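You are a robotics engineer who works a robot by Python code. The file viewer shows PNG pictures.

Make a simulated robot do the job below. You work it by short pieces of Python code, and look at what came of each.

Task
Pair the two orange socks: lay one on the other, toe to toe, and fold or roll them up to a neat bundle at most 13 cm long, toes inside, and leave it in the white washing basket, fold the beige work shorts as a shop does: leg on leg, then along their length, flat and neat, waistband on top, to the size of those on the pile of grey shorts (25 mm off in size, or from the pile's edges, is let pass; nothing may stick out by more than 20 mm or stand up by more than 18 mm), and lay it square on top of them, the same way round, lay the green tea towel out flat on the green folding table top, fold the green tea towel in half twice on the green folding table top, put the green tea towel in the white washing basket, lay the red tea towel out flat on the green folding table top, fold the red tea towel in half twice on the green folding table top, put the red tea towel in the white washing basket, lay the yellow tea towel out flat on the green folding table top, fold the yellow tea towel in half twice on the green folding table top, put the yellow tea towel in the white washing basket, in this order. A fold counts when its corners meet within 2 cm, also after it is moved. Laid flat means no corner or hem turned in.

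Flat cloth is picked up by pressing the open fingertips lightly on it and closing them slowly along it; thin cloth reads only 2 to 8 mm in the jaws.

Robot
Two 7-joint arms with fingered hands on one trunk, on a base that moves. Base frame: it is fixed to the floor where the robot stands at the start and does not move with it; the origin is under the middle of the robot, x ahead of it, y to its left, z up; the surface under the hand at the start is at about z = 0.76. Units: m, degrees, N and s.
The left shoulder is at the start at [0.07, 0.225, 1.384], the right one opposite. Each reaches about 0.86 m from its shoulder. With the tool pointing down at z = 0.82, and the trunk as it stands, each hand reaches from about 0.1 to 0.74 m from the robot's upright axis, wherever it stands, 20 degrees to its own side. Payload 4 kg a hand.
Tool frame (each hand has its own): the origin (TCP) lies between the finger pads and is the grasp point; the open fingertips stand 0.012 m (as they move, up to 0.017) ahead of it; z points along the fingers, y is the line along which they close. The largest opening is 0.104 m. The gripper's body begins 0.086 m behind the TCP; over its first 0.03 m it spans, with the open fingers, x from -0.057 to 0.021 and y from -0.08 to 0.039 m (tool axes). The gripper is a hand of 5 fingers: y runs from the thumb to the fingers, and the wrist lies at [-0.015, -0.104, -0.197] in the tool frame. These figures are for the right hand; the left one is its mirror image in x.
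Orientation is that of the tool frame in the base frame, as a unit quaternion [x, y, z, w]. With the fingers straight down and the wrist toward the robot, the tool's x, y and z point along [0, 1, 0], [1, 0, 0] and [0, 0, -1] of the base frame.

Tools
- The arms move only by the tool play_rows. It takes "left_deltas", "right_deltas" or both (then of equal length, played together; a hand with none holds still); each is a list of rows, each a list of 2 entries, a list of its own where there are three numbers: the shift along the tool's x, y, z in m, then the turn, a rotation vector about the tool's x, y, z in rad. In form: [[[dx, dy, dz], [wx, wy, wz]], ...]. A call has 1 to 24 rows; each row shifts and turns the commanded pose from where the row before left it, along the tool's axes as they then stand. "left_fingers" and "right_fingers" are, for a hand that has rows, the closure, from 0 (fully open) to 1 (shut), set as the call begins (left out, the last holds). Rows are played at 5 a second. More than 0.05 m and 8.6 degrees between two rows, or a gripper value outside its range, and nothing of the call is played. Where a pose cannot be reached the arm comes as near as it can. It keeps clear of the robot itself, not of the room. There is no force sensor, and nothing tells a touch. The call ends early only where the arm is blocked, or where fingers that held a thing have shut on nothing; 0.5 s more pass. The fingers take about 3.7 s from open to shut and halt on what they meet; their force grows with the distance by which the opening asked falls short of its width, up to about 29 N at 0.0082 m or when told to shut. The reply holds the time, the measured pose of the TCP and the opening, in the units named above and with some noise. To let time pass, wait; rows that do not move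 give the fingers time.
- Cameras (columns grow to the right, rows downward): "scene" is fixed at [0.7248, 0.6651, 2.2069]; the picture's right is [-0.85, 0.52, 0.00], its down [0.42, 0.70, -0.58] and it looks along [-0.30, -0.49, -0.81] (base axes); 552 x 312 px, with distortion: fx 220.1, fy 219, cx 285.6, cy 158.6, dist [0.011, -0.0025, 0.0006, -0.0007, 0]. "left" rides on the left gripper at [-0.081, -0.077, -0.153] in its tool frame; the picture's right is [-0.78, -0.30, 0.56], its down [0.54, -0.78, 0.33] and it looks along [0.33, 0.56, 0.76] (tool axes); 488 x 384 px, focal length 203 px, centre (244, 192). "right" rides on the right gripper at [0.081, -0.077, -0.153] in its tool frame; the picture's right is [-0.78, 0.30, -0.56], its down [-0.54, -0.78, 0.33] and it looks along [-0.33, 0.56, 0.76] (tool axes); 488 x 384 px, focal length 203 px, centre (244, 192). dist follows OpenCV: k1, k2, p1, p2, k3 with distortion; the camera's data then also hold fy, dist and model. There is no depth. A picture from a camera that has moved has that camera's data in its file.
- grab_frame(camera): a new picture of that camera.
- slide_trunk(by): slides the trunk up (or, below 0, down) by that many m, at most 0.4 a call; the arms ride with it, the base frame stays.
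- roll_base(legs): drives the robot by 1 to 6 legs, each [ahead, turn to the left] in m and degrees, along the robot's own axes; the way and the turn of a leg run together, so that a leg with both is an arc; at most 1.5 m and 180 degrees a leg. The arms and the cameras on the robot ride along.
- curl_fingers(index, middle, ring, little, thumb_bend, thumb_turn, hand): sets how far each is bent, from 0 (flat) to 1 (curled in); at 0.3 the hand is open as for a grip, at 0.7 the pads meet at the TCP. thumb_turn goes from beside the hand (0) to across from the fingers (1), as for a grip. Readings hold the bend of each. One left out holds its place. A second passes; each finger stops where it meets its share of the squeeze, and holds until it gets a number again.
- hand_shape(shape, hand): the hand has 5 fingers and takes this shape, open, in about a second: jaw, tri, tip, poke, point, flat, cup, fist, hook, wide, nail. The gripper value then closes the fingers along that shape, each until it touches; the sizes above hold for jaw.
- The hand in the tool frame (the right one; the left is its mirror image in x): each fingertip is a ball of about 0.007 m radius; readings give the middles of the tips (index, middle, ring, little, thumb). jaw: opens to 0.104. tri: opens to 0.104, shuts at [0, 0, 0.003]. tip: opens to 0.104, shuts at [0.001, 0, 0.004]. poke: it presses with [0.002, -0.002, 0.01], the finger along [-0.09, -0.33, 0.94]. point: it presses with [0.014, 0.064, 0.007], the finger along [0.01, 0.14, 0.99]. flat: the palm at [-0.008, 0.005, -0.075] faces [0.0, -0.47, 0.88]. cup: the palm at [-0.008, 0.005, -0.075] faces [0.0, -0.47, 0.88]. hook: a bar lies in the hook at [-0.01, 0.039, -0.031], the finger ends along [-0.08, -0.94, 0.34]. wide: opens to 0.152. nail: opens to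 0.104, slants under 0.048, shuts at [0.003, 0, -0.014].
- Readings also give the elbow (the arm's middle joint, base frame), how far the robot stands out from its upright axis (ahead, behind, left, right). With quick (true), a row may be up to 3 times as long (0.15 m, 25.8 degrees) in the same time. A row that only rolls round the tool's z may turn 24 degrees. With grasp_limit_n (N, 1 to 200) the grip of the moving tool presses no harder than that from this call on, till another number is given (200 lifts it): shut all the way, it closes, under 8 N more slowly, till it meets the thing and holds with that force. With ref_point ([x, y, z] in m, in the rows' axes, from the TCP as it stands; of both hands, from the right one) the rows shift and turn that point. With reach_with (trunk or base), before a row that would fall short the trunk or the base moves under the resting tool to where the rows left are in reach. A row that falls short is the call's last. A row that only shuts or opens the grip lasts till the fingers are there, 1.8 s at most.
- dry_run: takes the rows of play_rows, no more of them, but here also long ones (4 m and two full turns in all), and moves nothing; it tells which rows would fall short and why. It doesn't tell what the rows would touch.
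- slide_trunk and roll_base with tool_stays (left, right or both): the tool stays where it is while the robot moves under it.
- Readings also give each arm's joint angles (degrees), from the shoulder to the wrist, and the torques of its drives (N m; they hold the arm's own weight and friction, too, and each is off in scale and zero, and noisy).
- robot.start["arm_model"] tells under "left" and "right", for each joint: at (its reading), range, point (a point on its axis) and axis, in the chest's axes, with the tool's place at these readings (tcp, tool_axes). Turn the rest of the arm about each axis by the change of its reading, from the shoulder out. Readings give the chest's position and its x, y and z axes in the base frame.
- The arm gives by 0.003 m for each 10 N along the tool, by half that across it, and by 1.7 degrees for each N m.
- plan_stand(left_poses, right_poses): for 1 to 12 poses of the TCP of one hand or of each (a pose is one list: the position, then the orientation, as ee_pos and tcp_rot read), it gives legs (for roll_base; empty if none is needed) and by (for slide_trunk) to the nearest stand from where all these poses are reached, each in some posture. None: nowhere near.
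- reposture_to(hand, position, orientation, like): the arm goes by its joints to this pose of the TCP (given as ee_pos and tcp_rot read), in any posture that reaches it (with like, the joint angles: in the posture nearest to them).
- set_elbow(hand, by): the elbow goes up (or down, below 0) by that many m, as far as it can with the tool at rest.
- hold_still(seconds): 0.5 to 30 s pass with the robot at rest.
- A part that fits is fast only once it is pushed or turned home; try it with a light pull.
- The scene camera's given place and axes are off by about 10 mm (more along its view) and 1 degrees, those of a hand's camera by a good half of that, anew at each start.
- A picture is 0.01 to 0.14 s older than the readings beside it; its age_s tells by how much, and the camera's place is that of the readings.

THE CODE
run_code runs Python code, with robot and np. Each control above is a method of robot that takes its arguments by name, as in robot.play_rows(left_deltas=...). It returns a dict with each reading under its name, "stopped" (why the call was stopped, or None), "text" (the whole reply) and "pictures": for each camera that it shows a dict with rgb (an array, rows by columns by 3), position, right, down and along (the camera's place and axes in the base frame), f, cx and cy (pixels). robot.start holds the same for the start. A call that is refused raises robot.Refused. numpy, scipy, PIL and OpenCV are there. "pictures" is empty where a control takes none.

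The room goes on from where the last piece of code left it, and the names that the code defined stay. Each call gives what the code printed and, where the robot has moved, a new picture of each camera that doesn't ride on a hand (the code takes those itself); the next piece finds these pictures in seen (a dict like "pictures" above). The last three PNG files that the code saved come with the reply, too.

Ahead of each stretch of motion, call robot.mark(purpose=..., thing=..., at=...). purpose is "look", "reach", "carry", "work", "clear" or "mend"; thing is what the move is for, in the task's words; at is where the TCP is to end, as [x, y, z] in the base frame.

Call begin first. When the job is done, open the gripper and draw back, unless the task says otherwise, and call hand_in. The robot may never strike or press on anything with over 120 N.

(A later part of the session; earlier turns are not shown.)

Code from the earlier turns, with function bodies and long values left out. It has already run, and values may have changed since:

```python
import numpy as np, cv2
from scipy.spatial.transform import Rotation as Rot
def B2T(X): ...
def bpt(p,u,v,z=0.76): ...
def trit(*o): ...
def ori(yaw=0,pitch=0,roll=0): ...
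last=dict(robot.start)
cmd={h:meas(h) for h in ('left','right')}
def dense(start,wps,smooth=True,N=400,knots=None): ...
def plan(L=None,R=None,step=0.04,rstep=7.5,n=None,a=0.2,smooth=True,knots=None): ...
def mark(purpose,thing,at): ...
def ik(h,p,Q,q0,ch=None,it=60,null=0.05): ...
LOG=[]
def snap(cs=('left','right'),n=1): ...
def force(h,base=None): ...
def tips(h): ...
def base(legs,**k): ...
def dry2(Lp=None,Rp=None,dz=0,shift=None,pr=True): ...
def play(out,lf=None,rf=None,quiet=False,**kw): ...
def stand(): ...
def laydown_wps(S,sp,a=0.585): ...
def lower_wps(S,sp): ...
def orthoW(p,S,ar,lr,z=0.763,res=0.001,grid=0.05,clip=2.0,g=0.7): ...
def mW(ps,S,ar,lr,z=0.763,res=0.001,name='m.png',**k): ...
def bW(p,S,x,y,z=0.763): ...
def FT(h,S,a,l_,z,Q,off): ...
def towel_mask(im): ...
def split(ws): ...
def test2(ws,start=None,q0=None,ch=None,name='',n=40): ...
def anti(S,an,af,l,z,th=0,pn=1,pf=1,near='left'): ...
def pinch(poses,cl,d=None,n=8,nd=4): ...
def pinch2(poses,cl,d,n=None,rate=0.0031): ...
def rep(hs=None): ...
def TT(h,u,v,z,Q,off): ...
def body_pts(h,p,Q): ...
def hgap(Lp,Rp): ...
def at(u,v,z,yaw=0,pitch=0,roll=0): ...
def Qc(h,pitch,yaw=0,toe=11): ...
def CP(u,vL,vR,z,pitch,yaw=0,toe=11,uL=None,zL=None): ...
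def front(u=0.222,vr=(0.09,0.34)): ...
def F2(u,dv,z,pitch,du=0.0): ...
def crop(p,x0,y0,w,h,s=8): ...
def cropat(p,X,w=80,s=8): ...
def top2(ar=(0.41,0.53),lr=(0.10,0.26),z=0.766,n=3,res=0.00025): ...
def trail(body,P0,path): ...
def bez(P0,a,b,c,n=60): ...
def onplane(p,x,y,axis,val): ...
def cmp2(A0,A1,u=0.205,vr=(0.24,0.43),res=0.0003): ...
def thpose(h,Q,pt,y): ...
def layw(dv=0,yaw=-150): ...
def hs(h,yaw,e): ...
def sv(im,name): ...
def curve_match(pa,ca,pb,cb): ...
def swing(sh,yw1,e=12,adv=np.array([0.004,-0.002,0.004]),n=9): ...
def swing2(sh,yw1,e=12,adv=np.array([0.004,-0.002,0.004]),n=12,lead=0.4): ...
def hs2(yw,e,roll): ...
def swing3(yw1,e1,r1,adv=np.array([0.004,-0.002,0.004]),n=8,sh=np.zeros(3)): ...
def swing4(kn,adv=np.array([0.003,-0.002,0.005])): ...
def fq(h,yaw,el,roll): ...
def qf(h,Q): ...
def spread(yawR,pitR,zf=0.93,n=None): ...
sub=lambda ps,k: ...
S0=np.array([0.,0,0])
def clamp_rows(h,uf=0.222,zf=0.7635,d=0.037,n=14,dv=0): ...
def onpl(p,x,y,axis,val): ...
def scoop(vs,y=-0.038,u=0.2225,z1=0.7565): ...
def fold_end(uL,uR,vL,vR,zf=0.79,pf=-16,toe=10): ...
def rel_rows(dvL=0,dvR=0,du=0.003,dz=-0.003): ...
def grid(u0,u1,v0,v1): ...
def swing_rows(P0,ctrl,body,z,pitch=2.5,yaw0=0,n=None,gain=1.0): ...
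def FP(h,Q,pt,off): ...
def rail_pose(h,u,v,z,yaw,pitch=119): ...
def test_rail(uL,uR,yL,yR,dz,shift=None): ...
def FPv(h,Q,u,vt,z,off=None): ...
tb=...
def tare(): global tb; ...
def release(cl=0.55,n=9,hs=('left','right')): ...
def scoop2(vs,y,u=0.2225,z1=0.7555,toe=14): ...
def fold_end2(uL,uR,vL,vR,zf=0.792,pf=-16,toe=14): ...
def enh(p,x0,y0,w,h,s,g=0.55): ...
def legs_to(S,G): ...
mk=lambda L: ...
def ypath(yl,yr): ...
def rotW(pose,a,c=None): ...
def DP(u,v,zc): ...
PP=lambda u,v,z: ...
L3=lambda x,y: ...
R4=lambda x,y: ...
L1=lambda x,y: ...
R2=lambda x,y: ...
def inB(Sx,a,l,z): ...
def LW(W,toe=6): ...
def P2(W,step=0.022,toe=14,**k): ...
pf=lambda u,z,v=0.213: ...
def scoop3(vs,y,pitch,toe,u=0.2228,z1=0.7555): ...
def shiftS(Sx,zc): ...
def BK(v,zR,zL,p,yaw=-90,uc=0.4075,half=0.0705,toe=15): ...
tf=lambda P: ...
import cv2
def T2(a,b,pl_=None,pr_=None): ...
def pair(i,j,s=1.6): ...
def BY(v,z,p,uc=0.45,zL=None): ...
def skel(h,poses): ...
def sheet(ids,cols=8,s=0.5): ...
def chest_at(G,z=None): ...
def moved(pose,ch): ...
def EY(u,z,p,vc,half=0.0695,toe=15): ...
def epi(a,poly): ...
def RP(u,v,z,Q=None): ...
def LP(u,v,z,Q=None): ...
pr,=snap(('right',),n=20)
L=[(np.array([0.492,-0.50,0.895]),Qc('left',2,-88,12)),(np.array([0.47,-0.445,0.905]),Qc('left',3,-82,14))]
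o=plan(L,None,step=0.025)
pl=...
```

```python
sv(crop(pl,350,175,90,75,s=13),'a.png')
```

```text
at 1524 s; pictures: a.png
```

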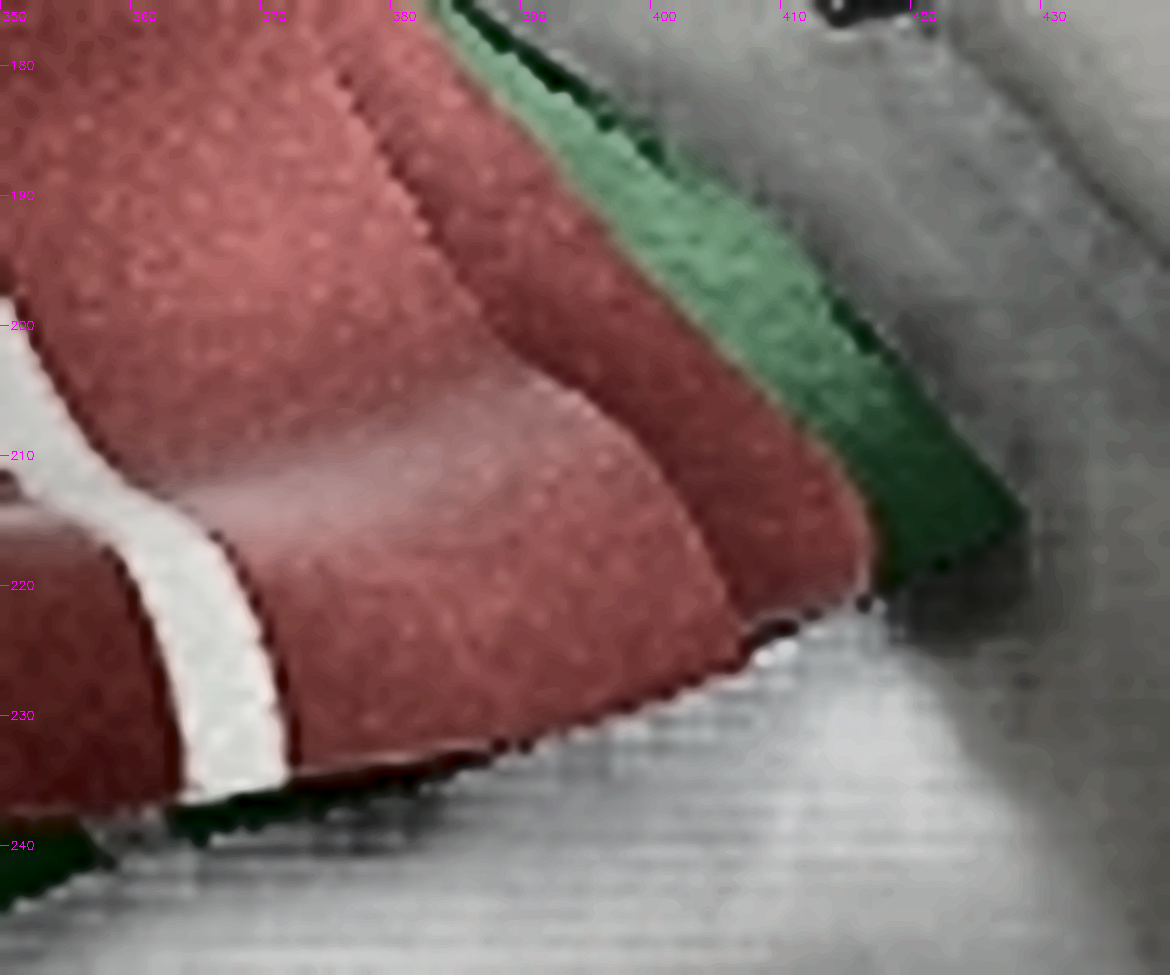

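```python
U=T2((407.5,225.5),(200.5,288)); Lw=T2((417,220),(216,286)); print(U,Lw,np.linalg.norm(U[0]-Lw[0]))
print('green tail',T2((428.5,215),(227,287.5)))
def epi2(a,poly,pl_=None,pr_=None):
    best=None; poly=np.array(poly,float)
    for i in range(len(poly)-1):
        for t in np.linspace(0,1,40):
            b=poly[i]*(1-t)+poly[i+1]*t; X,e=trit((pl_ or pl,*a),(pr_ or pr,*b))
            if best is None or e[0]<best[0]: best=(e[0],X.round(4),b.round(1))
    return best
edge=[(200.5,288),(205,281),(209,274),(212,266),(214,257),(217,250),(221,242),(224,235)]
for a in [(405,218),(400,210),(394,205),(388,200),(383,193),(377,183)]: print(a,epi2(a,edge))
```

```text
(array([ 0.312 , -0.4449,  0.794 ]), array([0.0028, 0.0028])) (array([ 0.2904, -0.4552,  0.7697]), array([0.0025, 0.0025])) 0.03410483836642536
green tail (array([ 0.2749, -0.4588,  0.7655]), array([0.0022, 0.0022]))
(405, 218) (0.0, array([ 0.3028, -0.4626,  0.7714]), array([209., 274.]))
(400, 210) (0.0, array([ 0.304 , -0.4724,  0.7758]), array([212.1, 265.5]))
(394, 205) (0.0, array([ 0.305 , -0.4821,  0.772 ]), array([213.7, 258.2]))
(388, 200) (0.0, array([ 0.3027, -0.4963,  0.7591]), array([216.9, 250.2]))
(383, 193) (0.0, array([ 0.3006, -0.5112,  0.7526]), array([221.1, 241.8]))
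(377, 183) (0.0024, array([ 0.3055, -0.5178,  0.7715]), array([224., 235.]))
at 1524 s; pictures: none, as the robot has not moved
```

```python
print(B2T(pl['position']),B2T(pr['position']))
for nm,a,b in [('upper',(407.5,225.5),(200.5,288)),('lower',(417,220),(216,286)),('green',(428.5,215),(227,287.5)),('stripe end R',(372,235.5),(171,273)),('hump',(400,210),(212,266))]:
    print(nm,[(z,bpt(pl,*a,z)[:2].round(4).tolist(),bpt(pr,*b,z)[:2].round(4).tolist()) for z in (0.765,0.78,0.795)])
mW([pl,pr],S0,(0.26,0.44),(-0.56,-0.42),z=0.775,res=0.0002)
```

```text
[ 0.4168 -0.3739  1.0586] [ 0.3546 -0.4255  1.0405]
upper [(0.765, [0.3028, -0.4548], [0.3048, -0.4451]), (0.78, [0.3086, -0.4507], [0.3075, -0.444]), (0.795, [0.3144, -0.4466], [0.3102, -0.4429])]
lower [(0.765, [0.2902, -0.4582], [0.2874, -0.4539]), (0.78, [0.2967, -0.4539], [0.291, -0.4523]), (0.795, [0.3031, -0.4496], [0.2947, -0.4508])]
green [(0.765, [0.2763, -0.4604], [0.2731, -0.4573]), (0.78, [0.2834, -0.456], [0.2775, -0.4556]), (0.795, [0.2906, -0.4516], [0.282, -0.4538])]
stripe end R [(0.765, [0.3445, -0.4543], [0.345, -0.4476]), (0.78, [0.3482, -0.4502], [0.3455, -0.4464]), (0.795, [0.3519, -0.4461], [0.346, -0.4452])]
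hump [(0.765, [0.2997, -0.4761], [0.3019, -0.4737]), (0.78, [0.3057, -0.4709], [0.3047, -0.4711]), (0.795, [0.3117, -0.4657], [0.3076, -0.4685])]
at 1524 s; pictures: m.png
```

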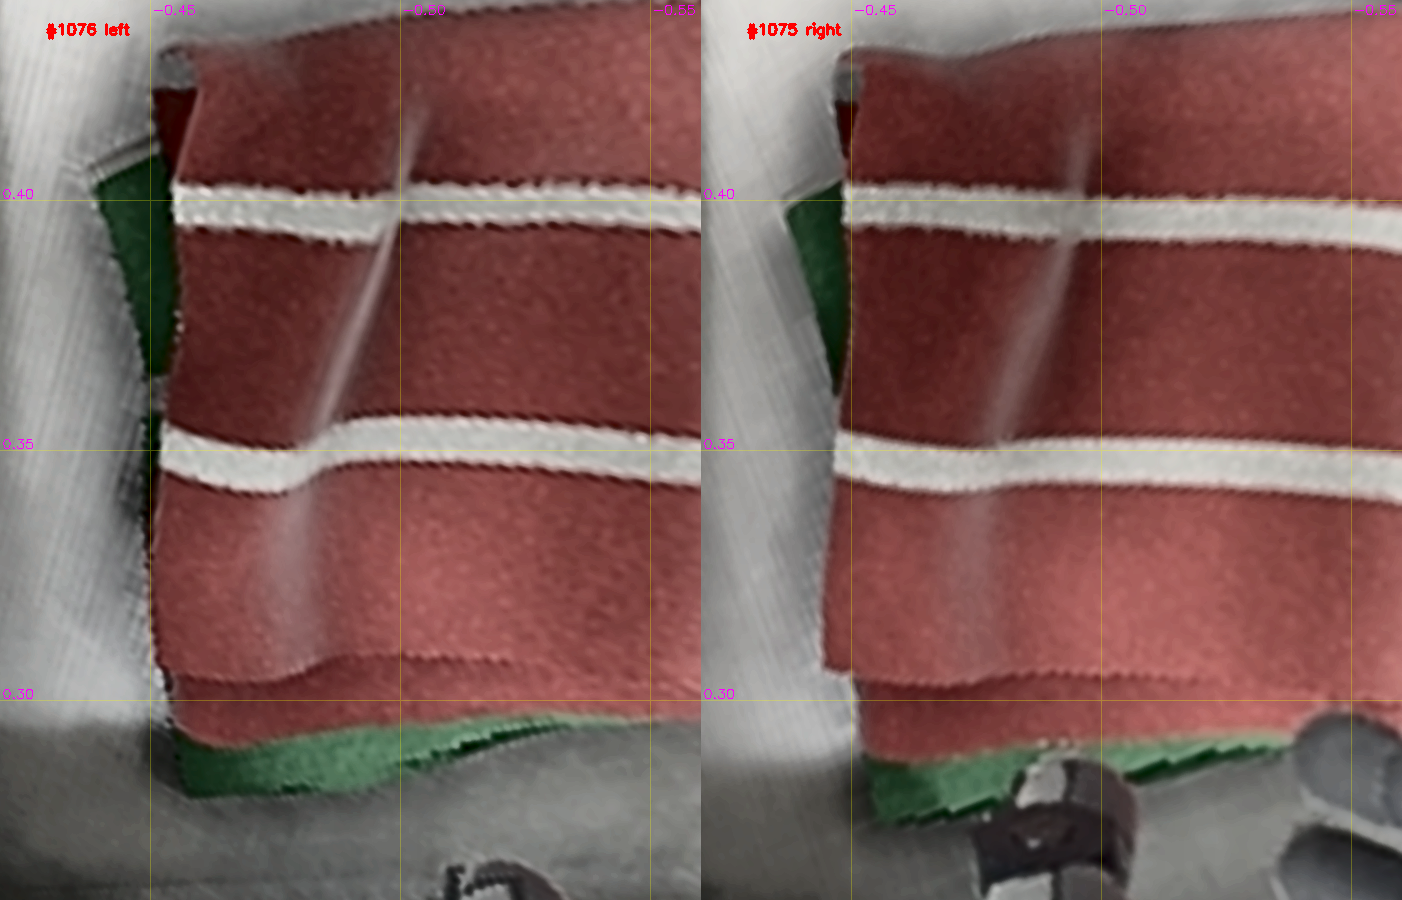

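```python
Qr=Qc('right',-18,-90,9); offR=np.array([0.0062,0.0128,0.004])
wp=[RP(0.33,-0.478,0.83,Qc('right',-12,-90,10)),RP(0.337,-0.469,0.802),RP(0.337,-0.470,0.7848)]
o=plan(None,wp,step=0.012)
if dry2(None,o['right']):
    mark('mend','red tea towel',wp[-1][0])
    play(o,rf=0.89,quiet=True)
    print(tips('right').round(4),np.array(last['right_fingertips']).round(4))
    pl,pr=snap(('left','right'),n=8); pl_a=pl
    sv(np.hstack([crop(pl,300,110,140,150,s=6),crop(pr,110,130,170,150,s=6)]),'a.png')
```

```text
every row is in reach
[[ 0.3366 -0.4696  0.7846]
 [ 0.3202 -0.4678  0.7824]
 [ 0.3039 -0.469   0.784 ]
 [ 0.2858 -0.4736  0.7923]
 [ 0.3311 -0.4441  0.7925]] [[ 0.0054  0.0128  0.004 ]
 [-0.0112  0.0118  0.004 ]
 [-0.027   0.0126 -0.0004]
 [-0.0434  0.0145 -0.0125]
 [-0.0002 -0.0139  0.0034]]
at 1527 s; pictures: scene, a.png
```

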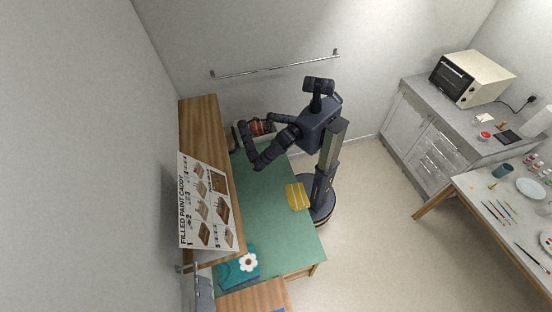

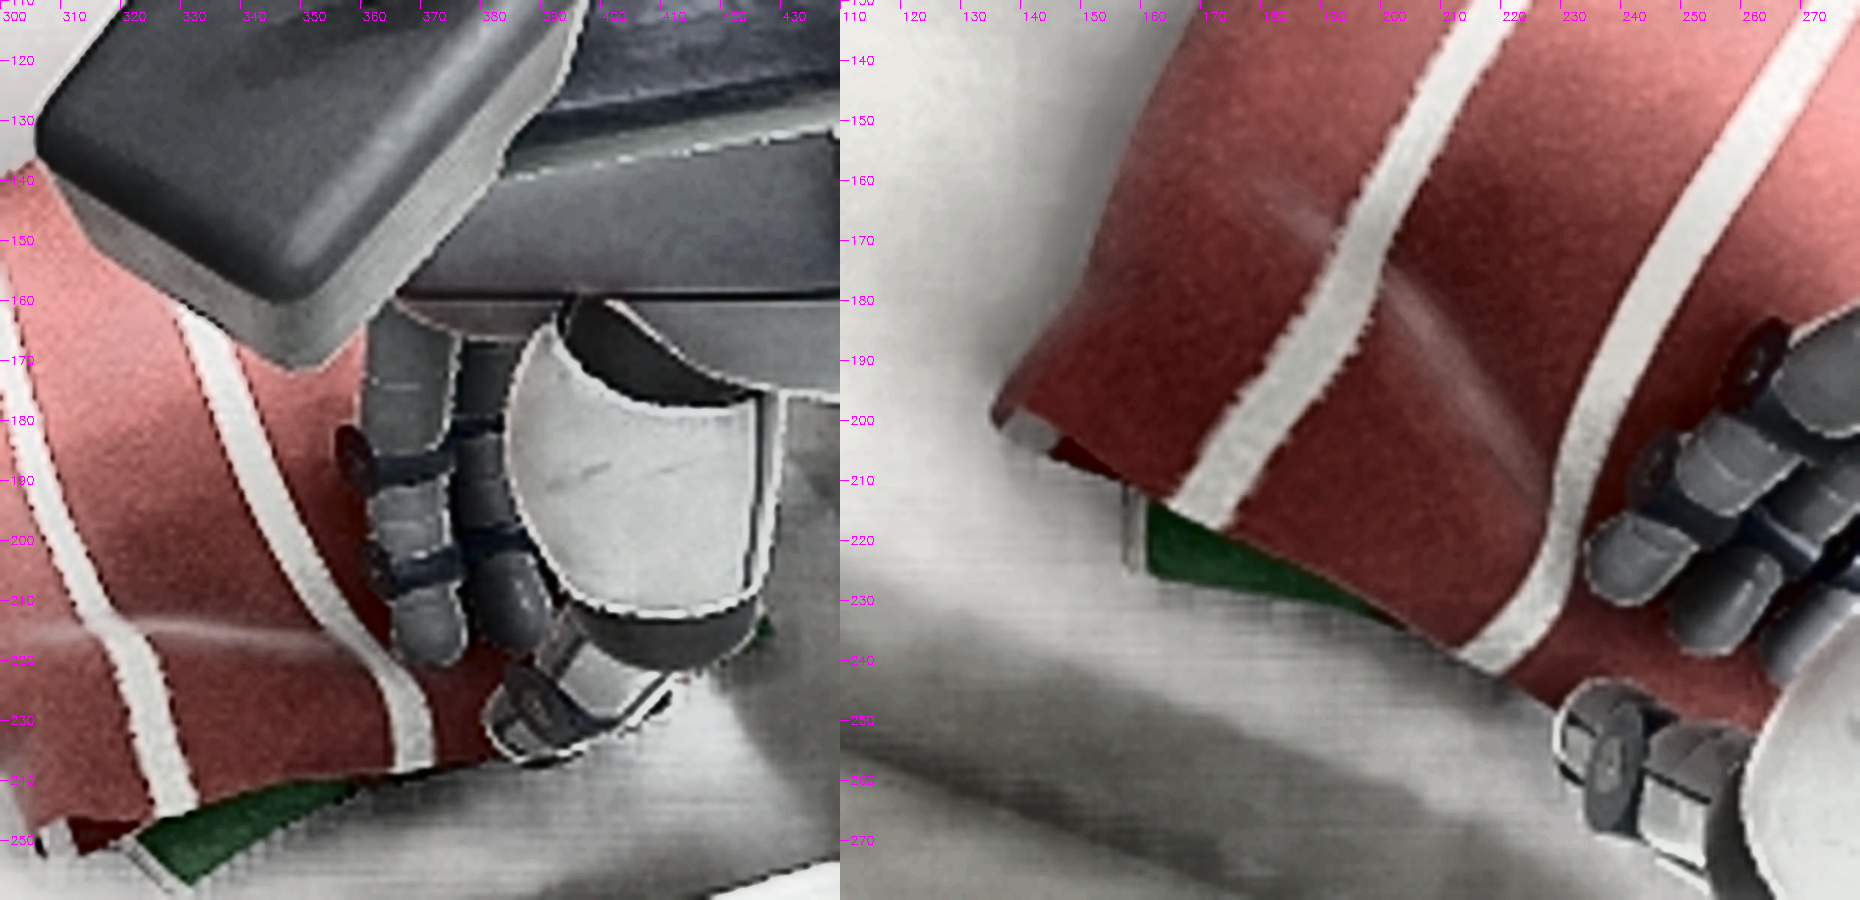

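```python
Qr=Qc('right',-18,-90,2); offR=np.array([0.0054,0.0128,0.004])
wp=[RP(0.3366,-0.4696,0.7845),RP(0.3316,-0.4716,0.7843),RP(0.3266,-0.4736,0.7843)]
o=plan(None,wp,step=0.003,rstep=3)
print(len(o['right']))
if dry2(None,o['right']):
    mark('mend','red tea towel',wp[-1][0])
    play(o,quiet=True)
    print(tips('right').round(4))
    pl,pr=snap(('left','right'),n=8)
    sv(np.hstack([crop(pl_a,290,150,150,120,s=6),crop(pl,290,150,150,120,s=6)]),'a.png')
    sv(crop(pr,110,130,190,170,s=5),'b.png')
```

```text
27
   every row is in reach
[[ 0.3267 -0.4734  0.7838]
 [ 0.3107 -0.4736  0.7831]
 [ 0.2941 -0.4741  0.7869]
 [ 0.2772 -0.4794  0.7971]
 [ 0.3212 -0.4481  0.7925]]
at 1533 s; pictures: scene, a.png, b.png
```

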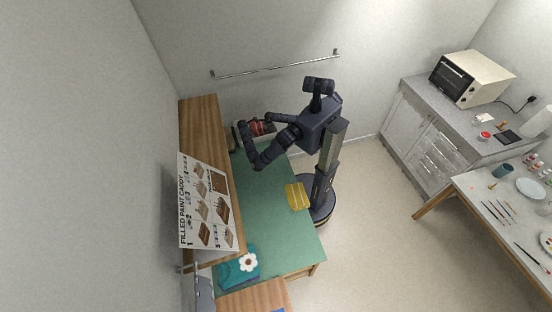

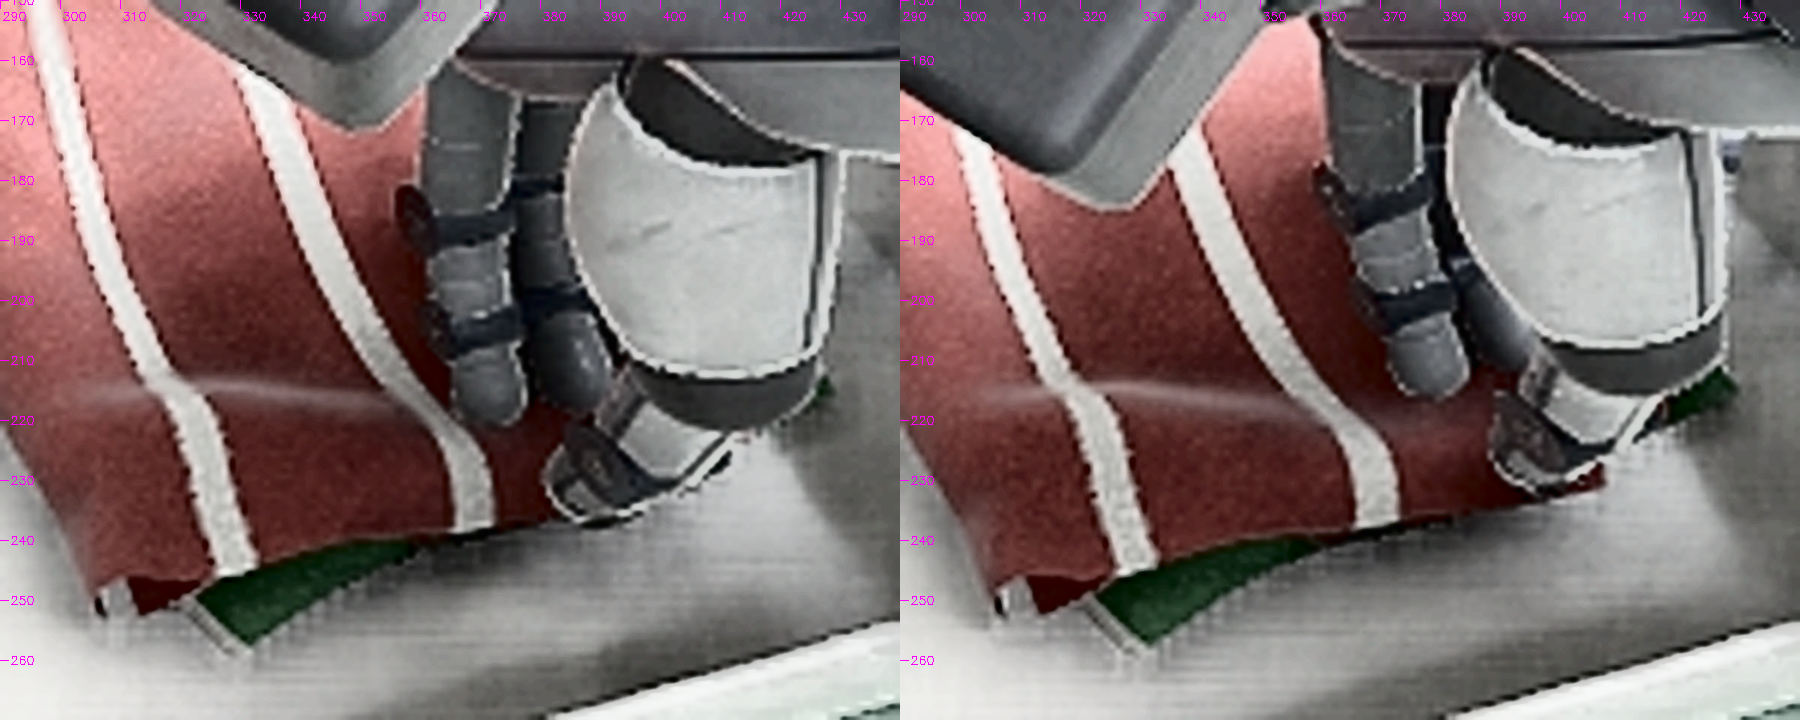

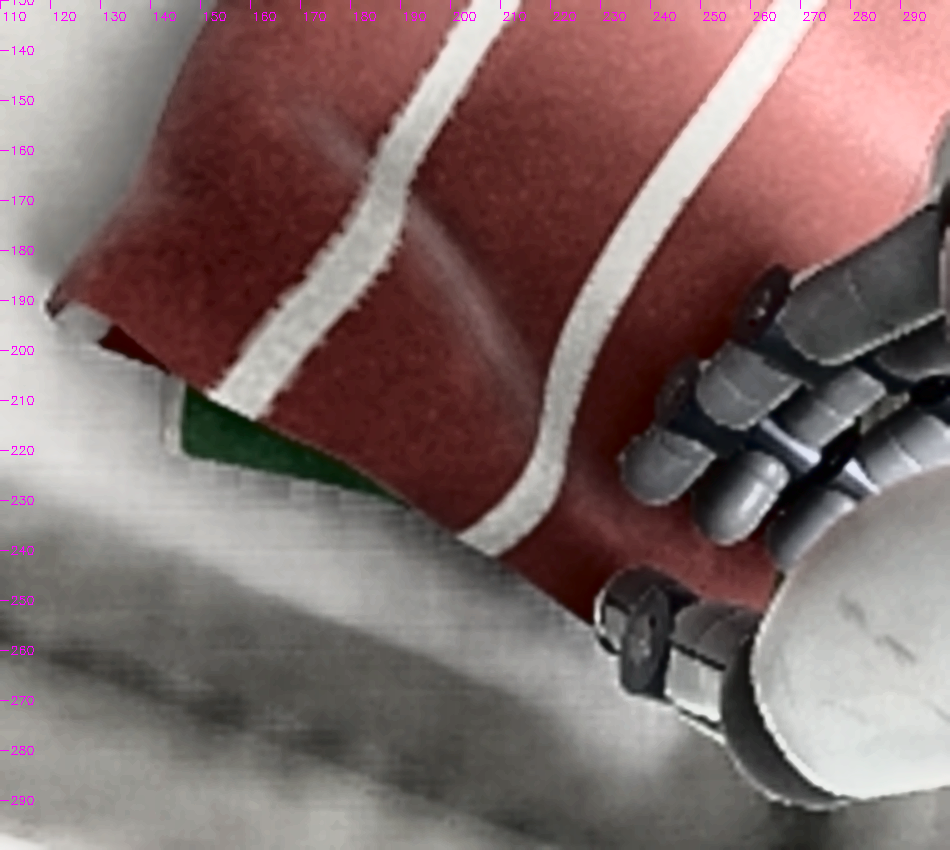

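```python
wp=[RP(0.3275,-0.4735,0.792),RP(0.340,-0.471,0.793),RP(0.3425,-0.470,0.7812)]
o=plan(None,wp,step=0.006,rstep=3)
if dry2(None,o['right']):
    mark('mend','red tea towel',RP(0.3365,-0.4725,0.7812)[0])
    play(o,quiet=True); print(tips('right').round(4))
    pl_a,=snap(('left',),n=8)
    o=plan(None,[RP(0.3365,-0.4725,0.7812)],n=4,a=0.1)
    play(o,quiet=True); print(tips('right').round(4))
    pl,pr=snap(('left','right'),n=8)
    sv(np.hstack([crop(pl_a,290,150,150,120,s=6),crop(pl,290,150,150,120,s=6)]),'a.png')
```

```text
every row is in reach
[[ 0.3434 -0.4696  0.7811]
 [ 0.3273 -0.47    0.7804]
 [ 0.3107 -0.4704  0.7842]
 [ 0.2938 -0.4756  0.7945]
 [ 0.3378 -0.4445  0.7899]]
[[ 0.338  -0.4724  0.7806]
 [ 0.3212 -0.472   0.7794]
 [ 0.3043 -0.4728  0.7835]
 [ 0.2874 -0.4781  0.7937]
 [ 0.3314 -0.4469  0.7891]]
at 1536 s; pictures: scene, a.png
```

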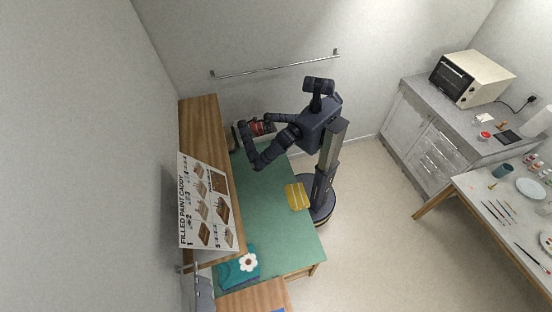

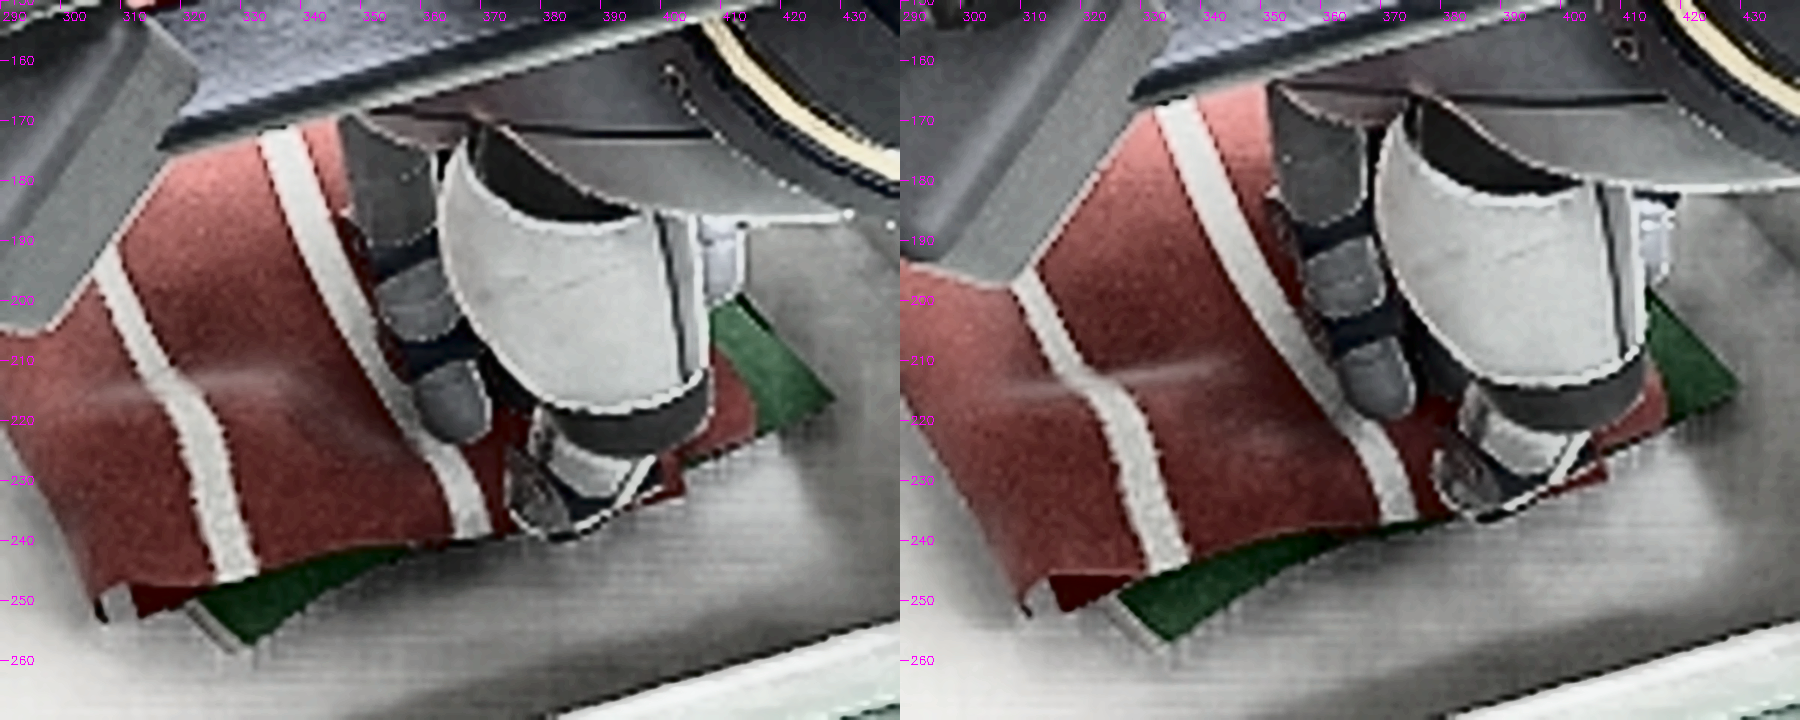

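```python
R=[(cmd['right'][0]+[0,0,0.02],cmd['right'][1]),(np.array([0.315,-0.475,0.85]),Qc('right',-8,-90,9)),(np.array([0.305,-0.49,0.875]),Qc('right',-3,-90,12))]
o=plan(None,R,step=0.02)
if dry2(None,o['right']):
    mark('clear','red tea towel',R[-1][0])
    play(o,rf=0.6,quiet=True)
    pl,pr=snap(('left','right'),n=16)
    mW([pl,pr],S0,(0.26,0.45),(-0.68,-0.42),z=0.777,res=0.00033)
    sv(np.hstack([crop(LOG[1076],300,112,60,45,s=12),crop(pl,300,112,60,45,s=12)]),'a.png')
    sv(np.hstack([crop(LOG[1076],370,190,65,55,s=12),crop(pl,370,190,65,55,s=12)]),'b.png')
```

```text
every row is in reach
at 1538 s; pictures: scene, m.png, a.png, b.png
```

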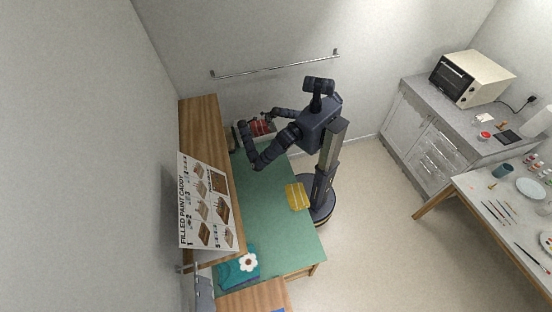

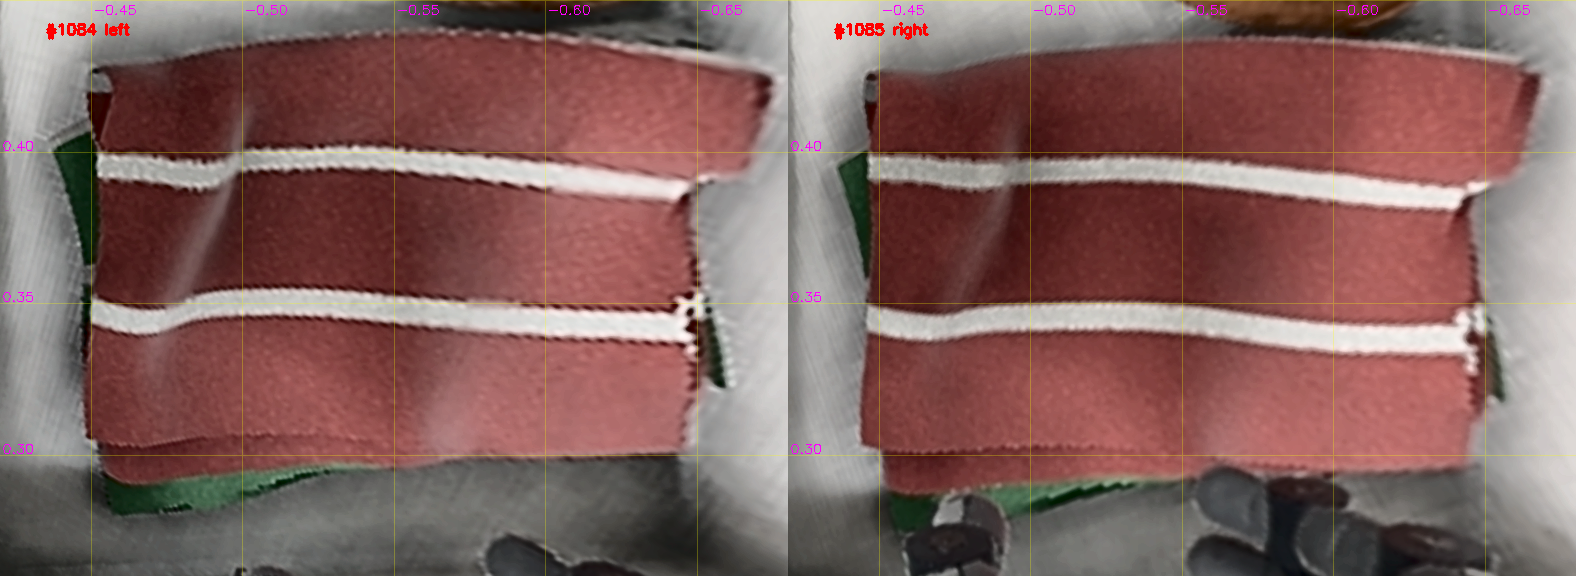

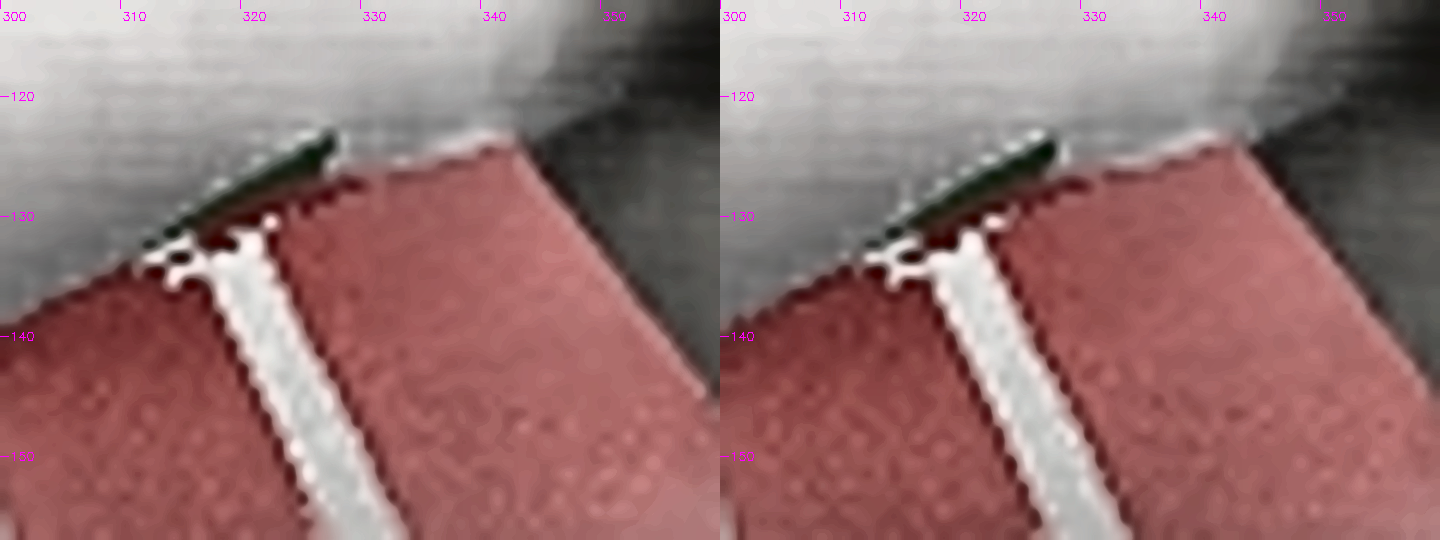

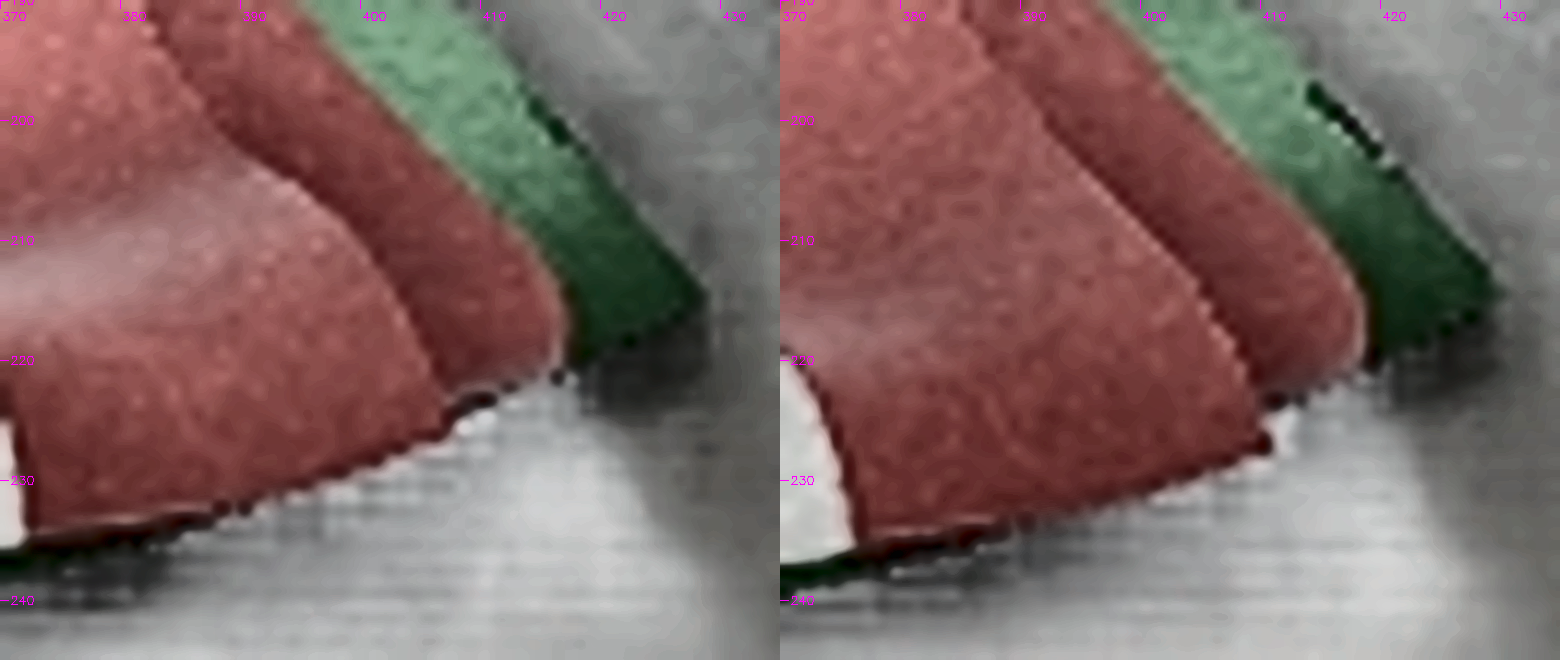

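```python
mark('reach','yellow tea towel',[0.313,0.131,0.875])
r=base([[-0.34,62.0]])
pl,pr=snap(('left','right'),n=8)
sv(pair(pr['id'],pl['id'],2),'a.png')
print(stand())
```

```text
left T [0.3508 0.3018 0.905 ] ypr [-19.4   3.1 -14. ] err mm [0. 0. 0.] gap 0.042 elbow [-0.005  0.503  0.971] q [23.7, 25.2, -18.9, 102.2, 42.2, -73.7, 9.4]
right T [0.3146 0.1351 0.8745] ypr [-27.3  -3.   11.9] err mm [0. 0. 0.] gap 0.0402 elbow [ 0.046 -0.115  0.963] q [30.7, 8.8, -50.6, 102.0, -2.2, -97.7, 81.1]
 t 1541.6 base [-0.1649, 0.191, -13.5] chest [-0.2071  0.1411  1.239 ] stopped None
base T [-0.207   0.1444] 0.8000000000000007
[-0.2071  0.1411  0.9141]
at 1542 s; pictures: scene, a.png
```

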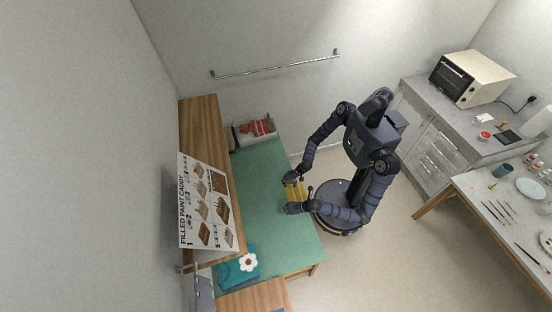

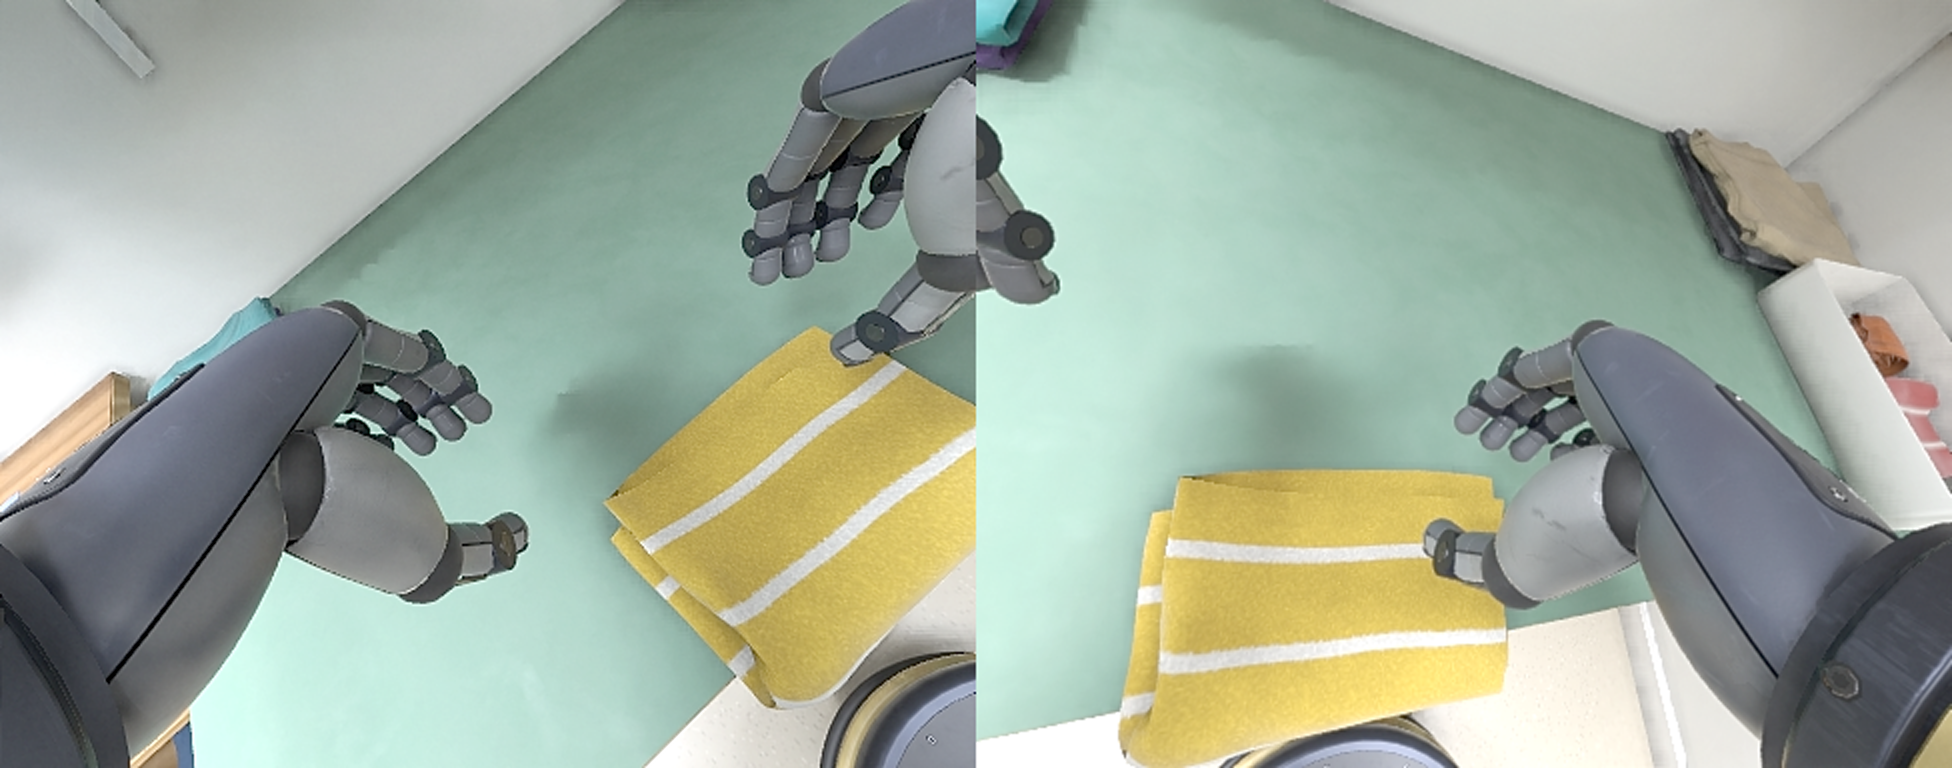

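```python
camo=np.array([0.081,-0.077,-0.153]); cr=np.array([-0.78,0.30,-0.56]); cd_=np.array([-0.54,-0.78,0.33]); ca=np.array([-0.33,0.56,0.76])
bodypts=[((0,-0.035,0.003),0.008),((0,-0.05,-0.03),0.014),((0,-0.062,-0.075),0.022),((-0.015,-0.07,-0.14),0.04),((-0.015,-0.104,-0.197),0.045),((0.081,-0.077,-0.153),0.028),((-0.045,0.03,-0.015),0.01),((0.006,0.03,0.004),0.008)]
tgt=np.array([0.325,0.066,0.765]); res=[]
for yaw in range(20,81,10):
  for pitch in range(40,76,5):
    for toe in range(-40,11,10):
        Q=ori(yaw,pitch)@Rot.from_euler('z',toe,degrees=True).as_matrix()
        for bear in (50,65,80):
            for dist in (0.13,0.16):
                c=tgt-dist*np.array([np.cos(np.radians(bear)),np.sin(np.radians(bear)),0]); c[2]=0
                t=c-Q@camo
                zmin=min((t+Q@np.array(b))[2]-r_ for b,r_ in bodypts); t[2]+=0.776-zmin; c=t+Q@camo
                d=Q.T@(tgt-c); x=244+203*d@cr/(d@ca); y=192+203*d@cd_/(d@ca)
                if d@ca<0 or not(40<x<215 and 40<y<345): continue
                el=np.degrees(np.arctan2(c[2]-tgt[2],dist))
                if el<19: res.append((el,yaw,pitch,toe,bear,dist,t,Q,x,y))
print(len(res)); res.sort(key=lambda r:(r[1]-0.8*r[4]+r[0]*1.5+r[5]*200))
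for r_ in res[:12]:
    f,sl=dense(cmd['right'],[(r_[6],r_[7])],True); t=np.linspace(0,1,14); q=last['right_joint angles']
    for p,Q in zip(f(t),sl(t).as_matrix()): q,err,pts=ik('right',p,Q,q,None,it=14,null=0.15)
    print(np.round(r_[:6],2),r_[6].round(3),round(r_[8]),round(r_[9]),'err %.3f'%err,q.round(0),pts[3].round(2),pts[5].round(2))
```

```text
459
[ 16.7   30.    60.   -40.    80.     0.13] [0.472 0.021 0.824] 40 43 err 0.000 [ 29.  15. -18.  47. -53.  52.  34.] [ 0.04 -0.16  0.97] [ 0.33 -0.15  0.86]
[ 16.89  30.    55.   -40.    80.     0.13] [0.472 0.022 0.808] 64 45 err 0.000 [ 32.  19. -30.  45. -46.  46.  36.] [ 0.05 -0.18  0.98] [ 0.34 -0.15  0.86]
[ 16.7   20.    60.   -40.    65.     0.13] [0.451 0.001 0.824] 61 73 err 0.000 [ 17.  12.  -7.  63. -64.  42.  40.] [-0.02 -0.15  0.94] [ 0.28 -0.14  0.86]
[ 16.89  20.    55.   -40.    65.     0.13] [0.452 0.001 0.808] 83 73 err 0.000 [ 19.  17. -16.  62. -60.  36.  44.] [-0.01 -0.17  0.95] [ 0.29 -0.14  0.86]
[ 13.7   20.    60.   -40.    65.     0.16] [ 0.438 -0.026  0.824] 78 69 err 0.000 [ 15.  15.  -6.  65. -63.  44.  41.] [-0.03 -0.16  0.94] [ 0.27 -0.17  0.86]
[ 13.7   20.    65.   -40.    65.     0.16] [ 0.436 -0.027  0.84 ] 54 68 err 0.000 [  49.   42.  -95.   66. -122.  -46.  154.] [ 0.07 -0.28  1.07] [ 0.27 -0.17  0.86]
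[ 13.86  20.    55.   -40.    65.     0.16] [ 0.439 -0.026  0.808] 98 68 err 0.000 [ 17.  20. -15.  64. -59.  38.  44.] [-0.02 -0.19  0.95] [ 0.28 -0.17  0.86]
[ 15.88  20.    55.   -30.    65.     0.16] [ 0.444 -0.045  0.811] 40 62 err 0.000 [ 15.  16.  -7.  64. -60.  39.  49.] [-0.03 -0.17  0.94] [ 0.27 -0.18  0.86]
[ 18.89  30.    50.   -40.    80.     0.16] [ 0.467 -0.008  0.806] 75 50 err 0.000 [ 36.  28. -47.  49. -31.  41.  38.] [ 0.06 -0.22  1.01] [ 0.34 -0.17  0.88]
[ 16.7   40.    60.   -40.    80.     0.13] [0.455 0.049 0.824] 78 99 err 0.000 [ 35.  16. -29.  40. -47.  59.  32.] [ 0.06 -0.16  0.99] [ 0.35 -0.14  0.86]
[ 16.7   40.    65.   -40.    80.     0.13] [0.453 0.048 0.84 ] 53 100 err 0.000 [ 32.  14. -19.  41. -52.  64.  30.] [ 0.06 -0.15  0.98] [ 0.34 -0.15  0.86]
[ 16.89  40.    55.   -40.    80.     0.13] [0.455 0.05  0.808] 100 98 err 0.000 [ 38.  19. -40.  39. -39.  55.  33.] [ 0.07 -0.17  1.  ] [ 0.35 -0.14  0.86]
at 1542 s; pictures: none, as the robot has not moved
```

```python
Qv=ori(20,55)@Rot.from_euler('z',-40,degrees=True).as_matrix()
Qm=ori(3,32)@Rot.from_euler('z',-15,degrees=True).as_matrix()
R=[(np.array([0.39,0.03,0.86]),Qm),(np.array([0.439,-0.020,0.810]),Qv)]
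o=plan(None,R,step=0.03,rstep=7)
print(len(o['right']),min(min((p+Q@np.array(b))[2]-r_ for b,r_ in bodypts) for p,Q in o['right']))
if dry2(None,o['right']):
    mark('look','yellow tea towel',R[-1][0])
    play(o)
    pr,=snap(('right',),n=24)
    sv(cv2.resize(enh(pr,0,0,488,384,1,0.7),None,fx=2,fy=2,interpolation=cv2.INTER_CUBIC),'r.png')
    sv(crop(pr,30,20,130,100,s=11),'a.png')
```

```text
19 0.7783165301850472
   every row is in reach
right T [ 0.439  -0.0196  0.809 ] ypr [ 75.7  39.1 -42.6] err mm [ 0.   0.4 -1. ] gap 0.0402 elbow [-0.022 -0.191  0.947] q [17.1, 20.5, -17.2, 65.2, -56.0, 36.2, 43.5]
 t 1545.9 base [-0.1649, 0.191, -13.5] chest [-0.2067  0.1409  1.2389] stopped None
at 1546 s; pictures: scene, r.png, a.png
```

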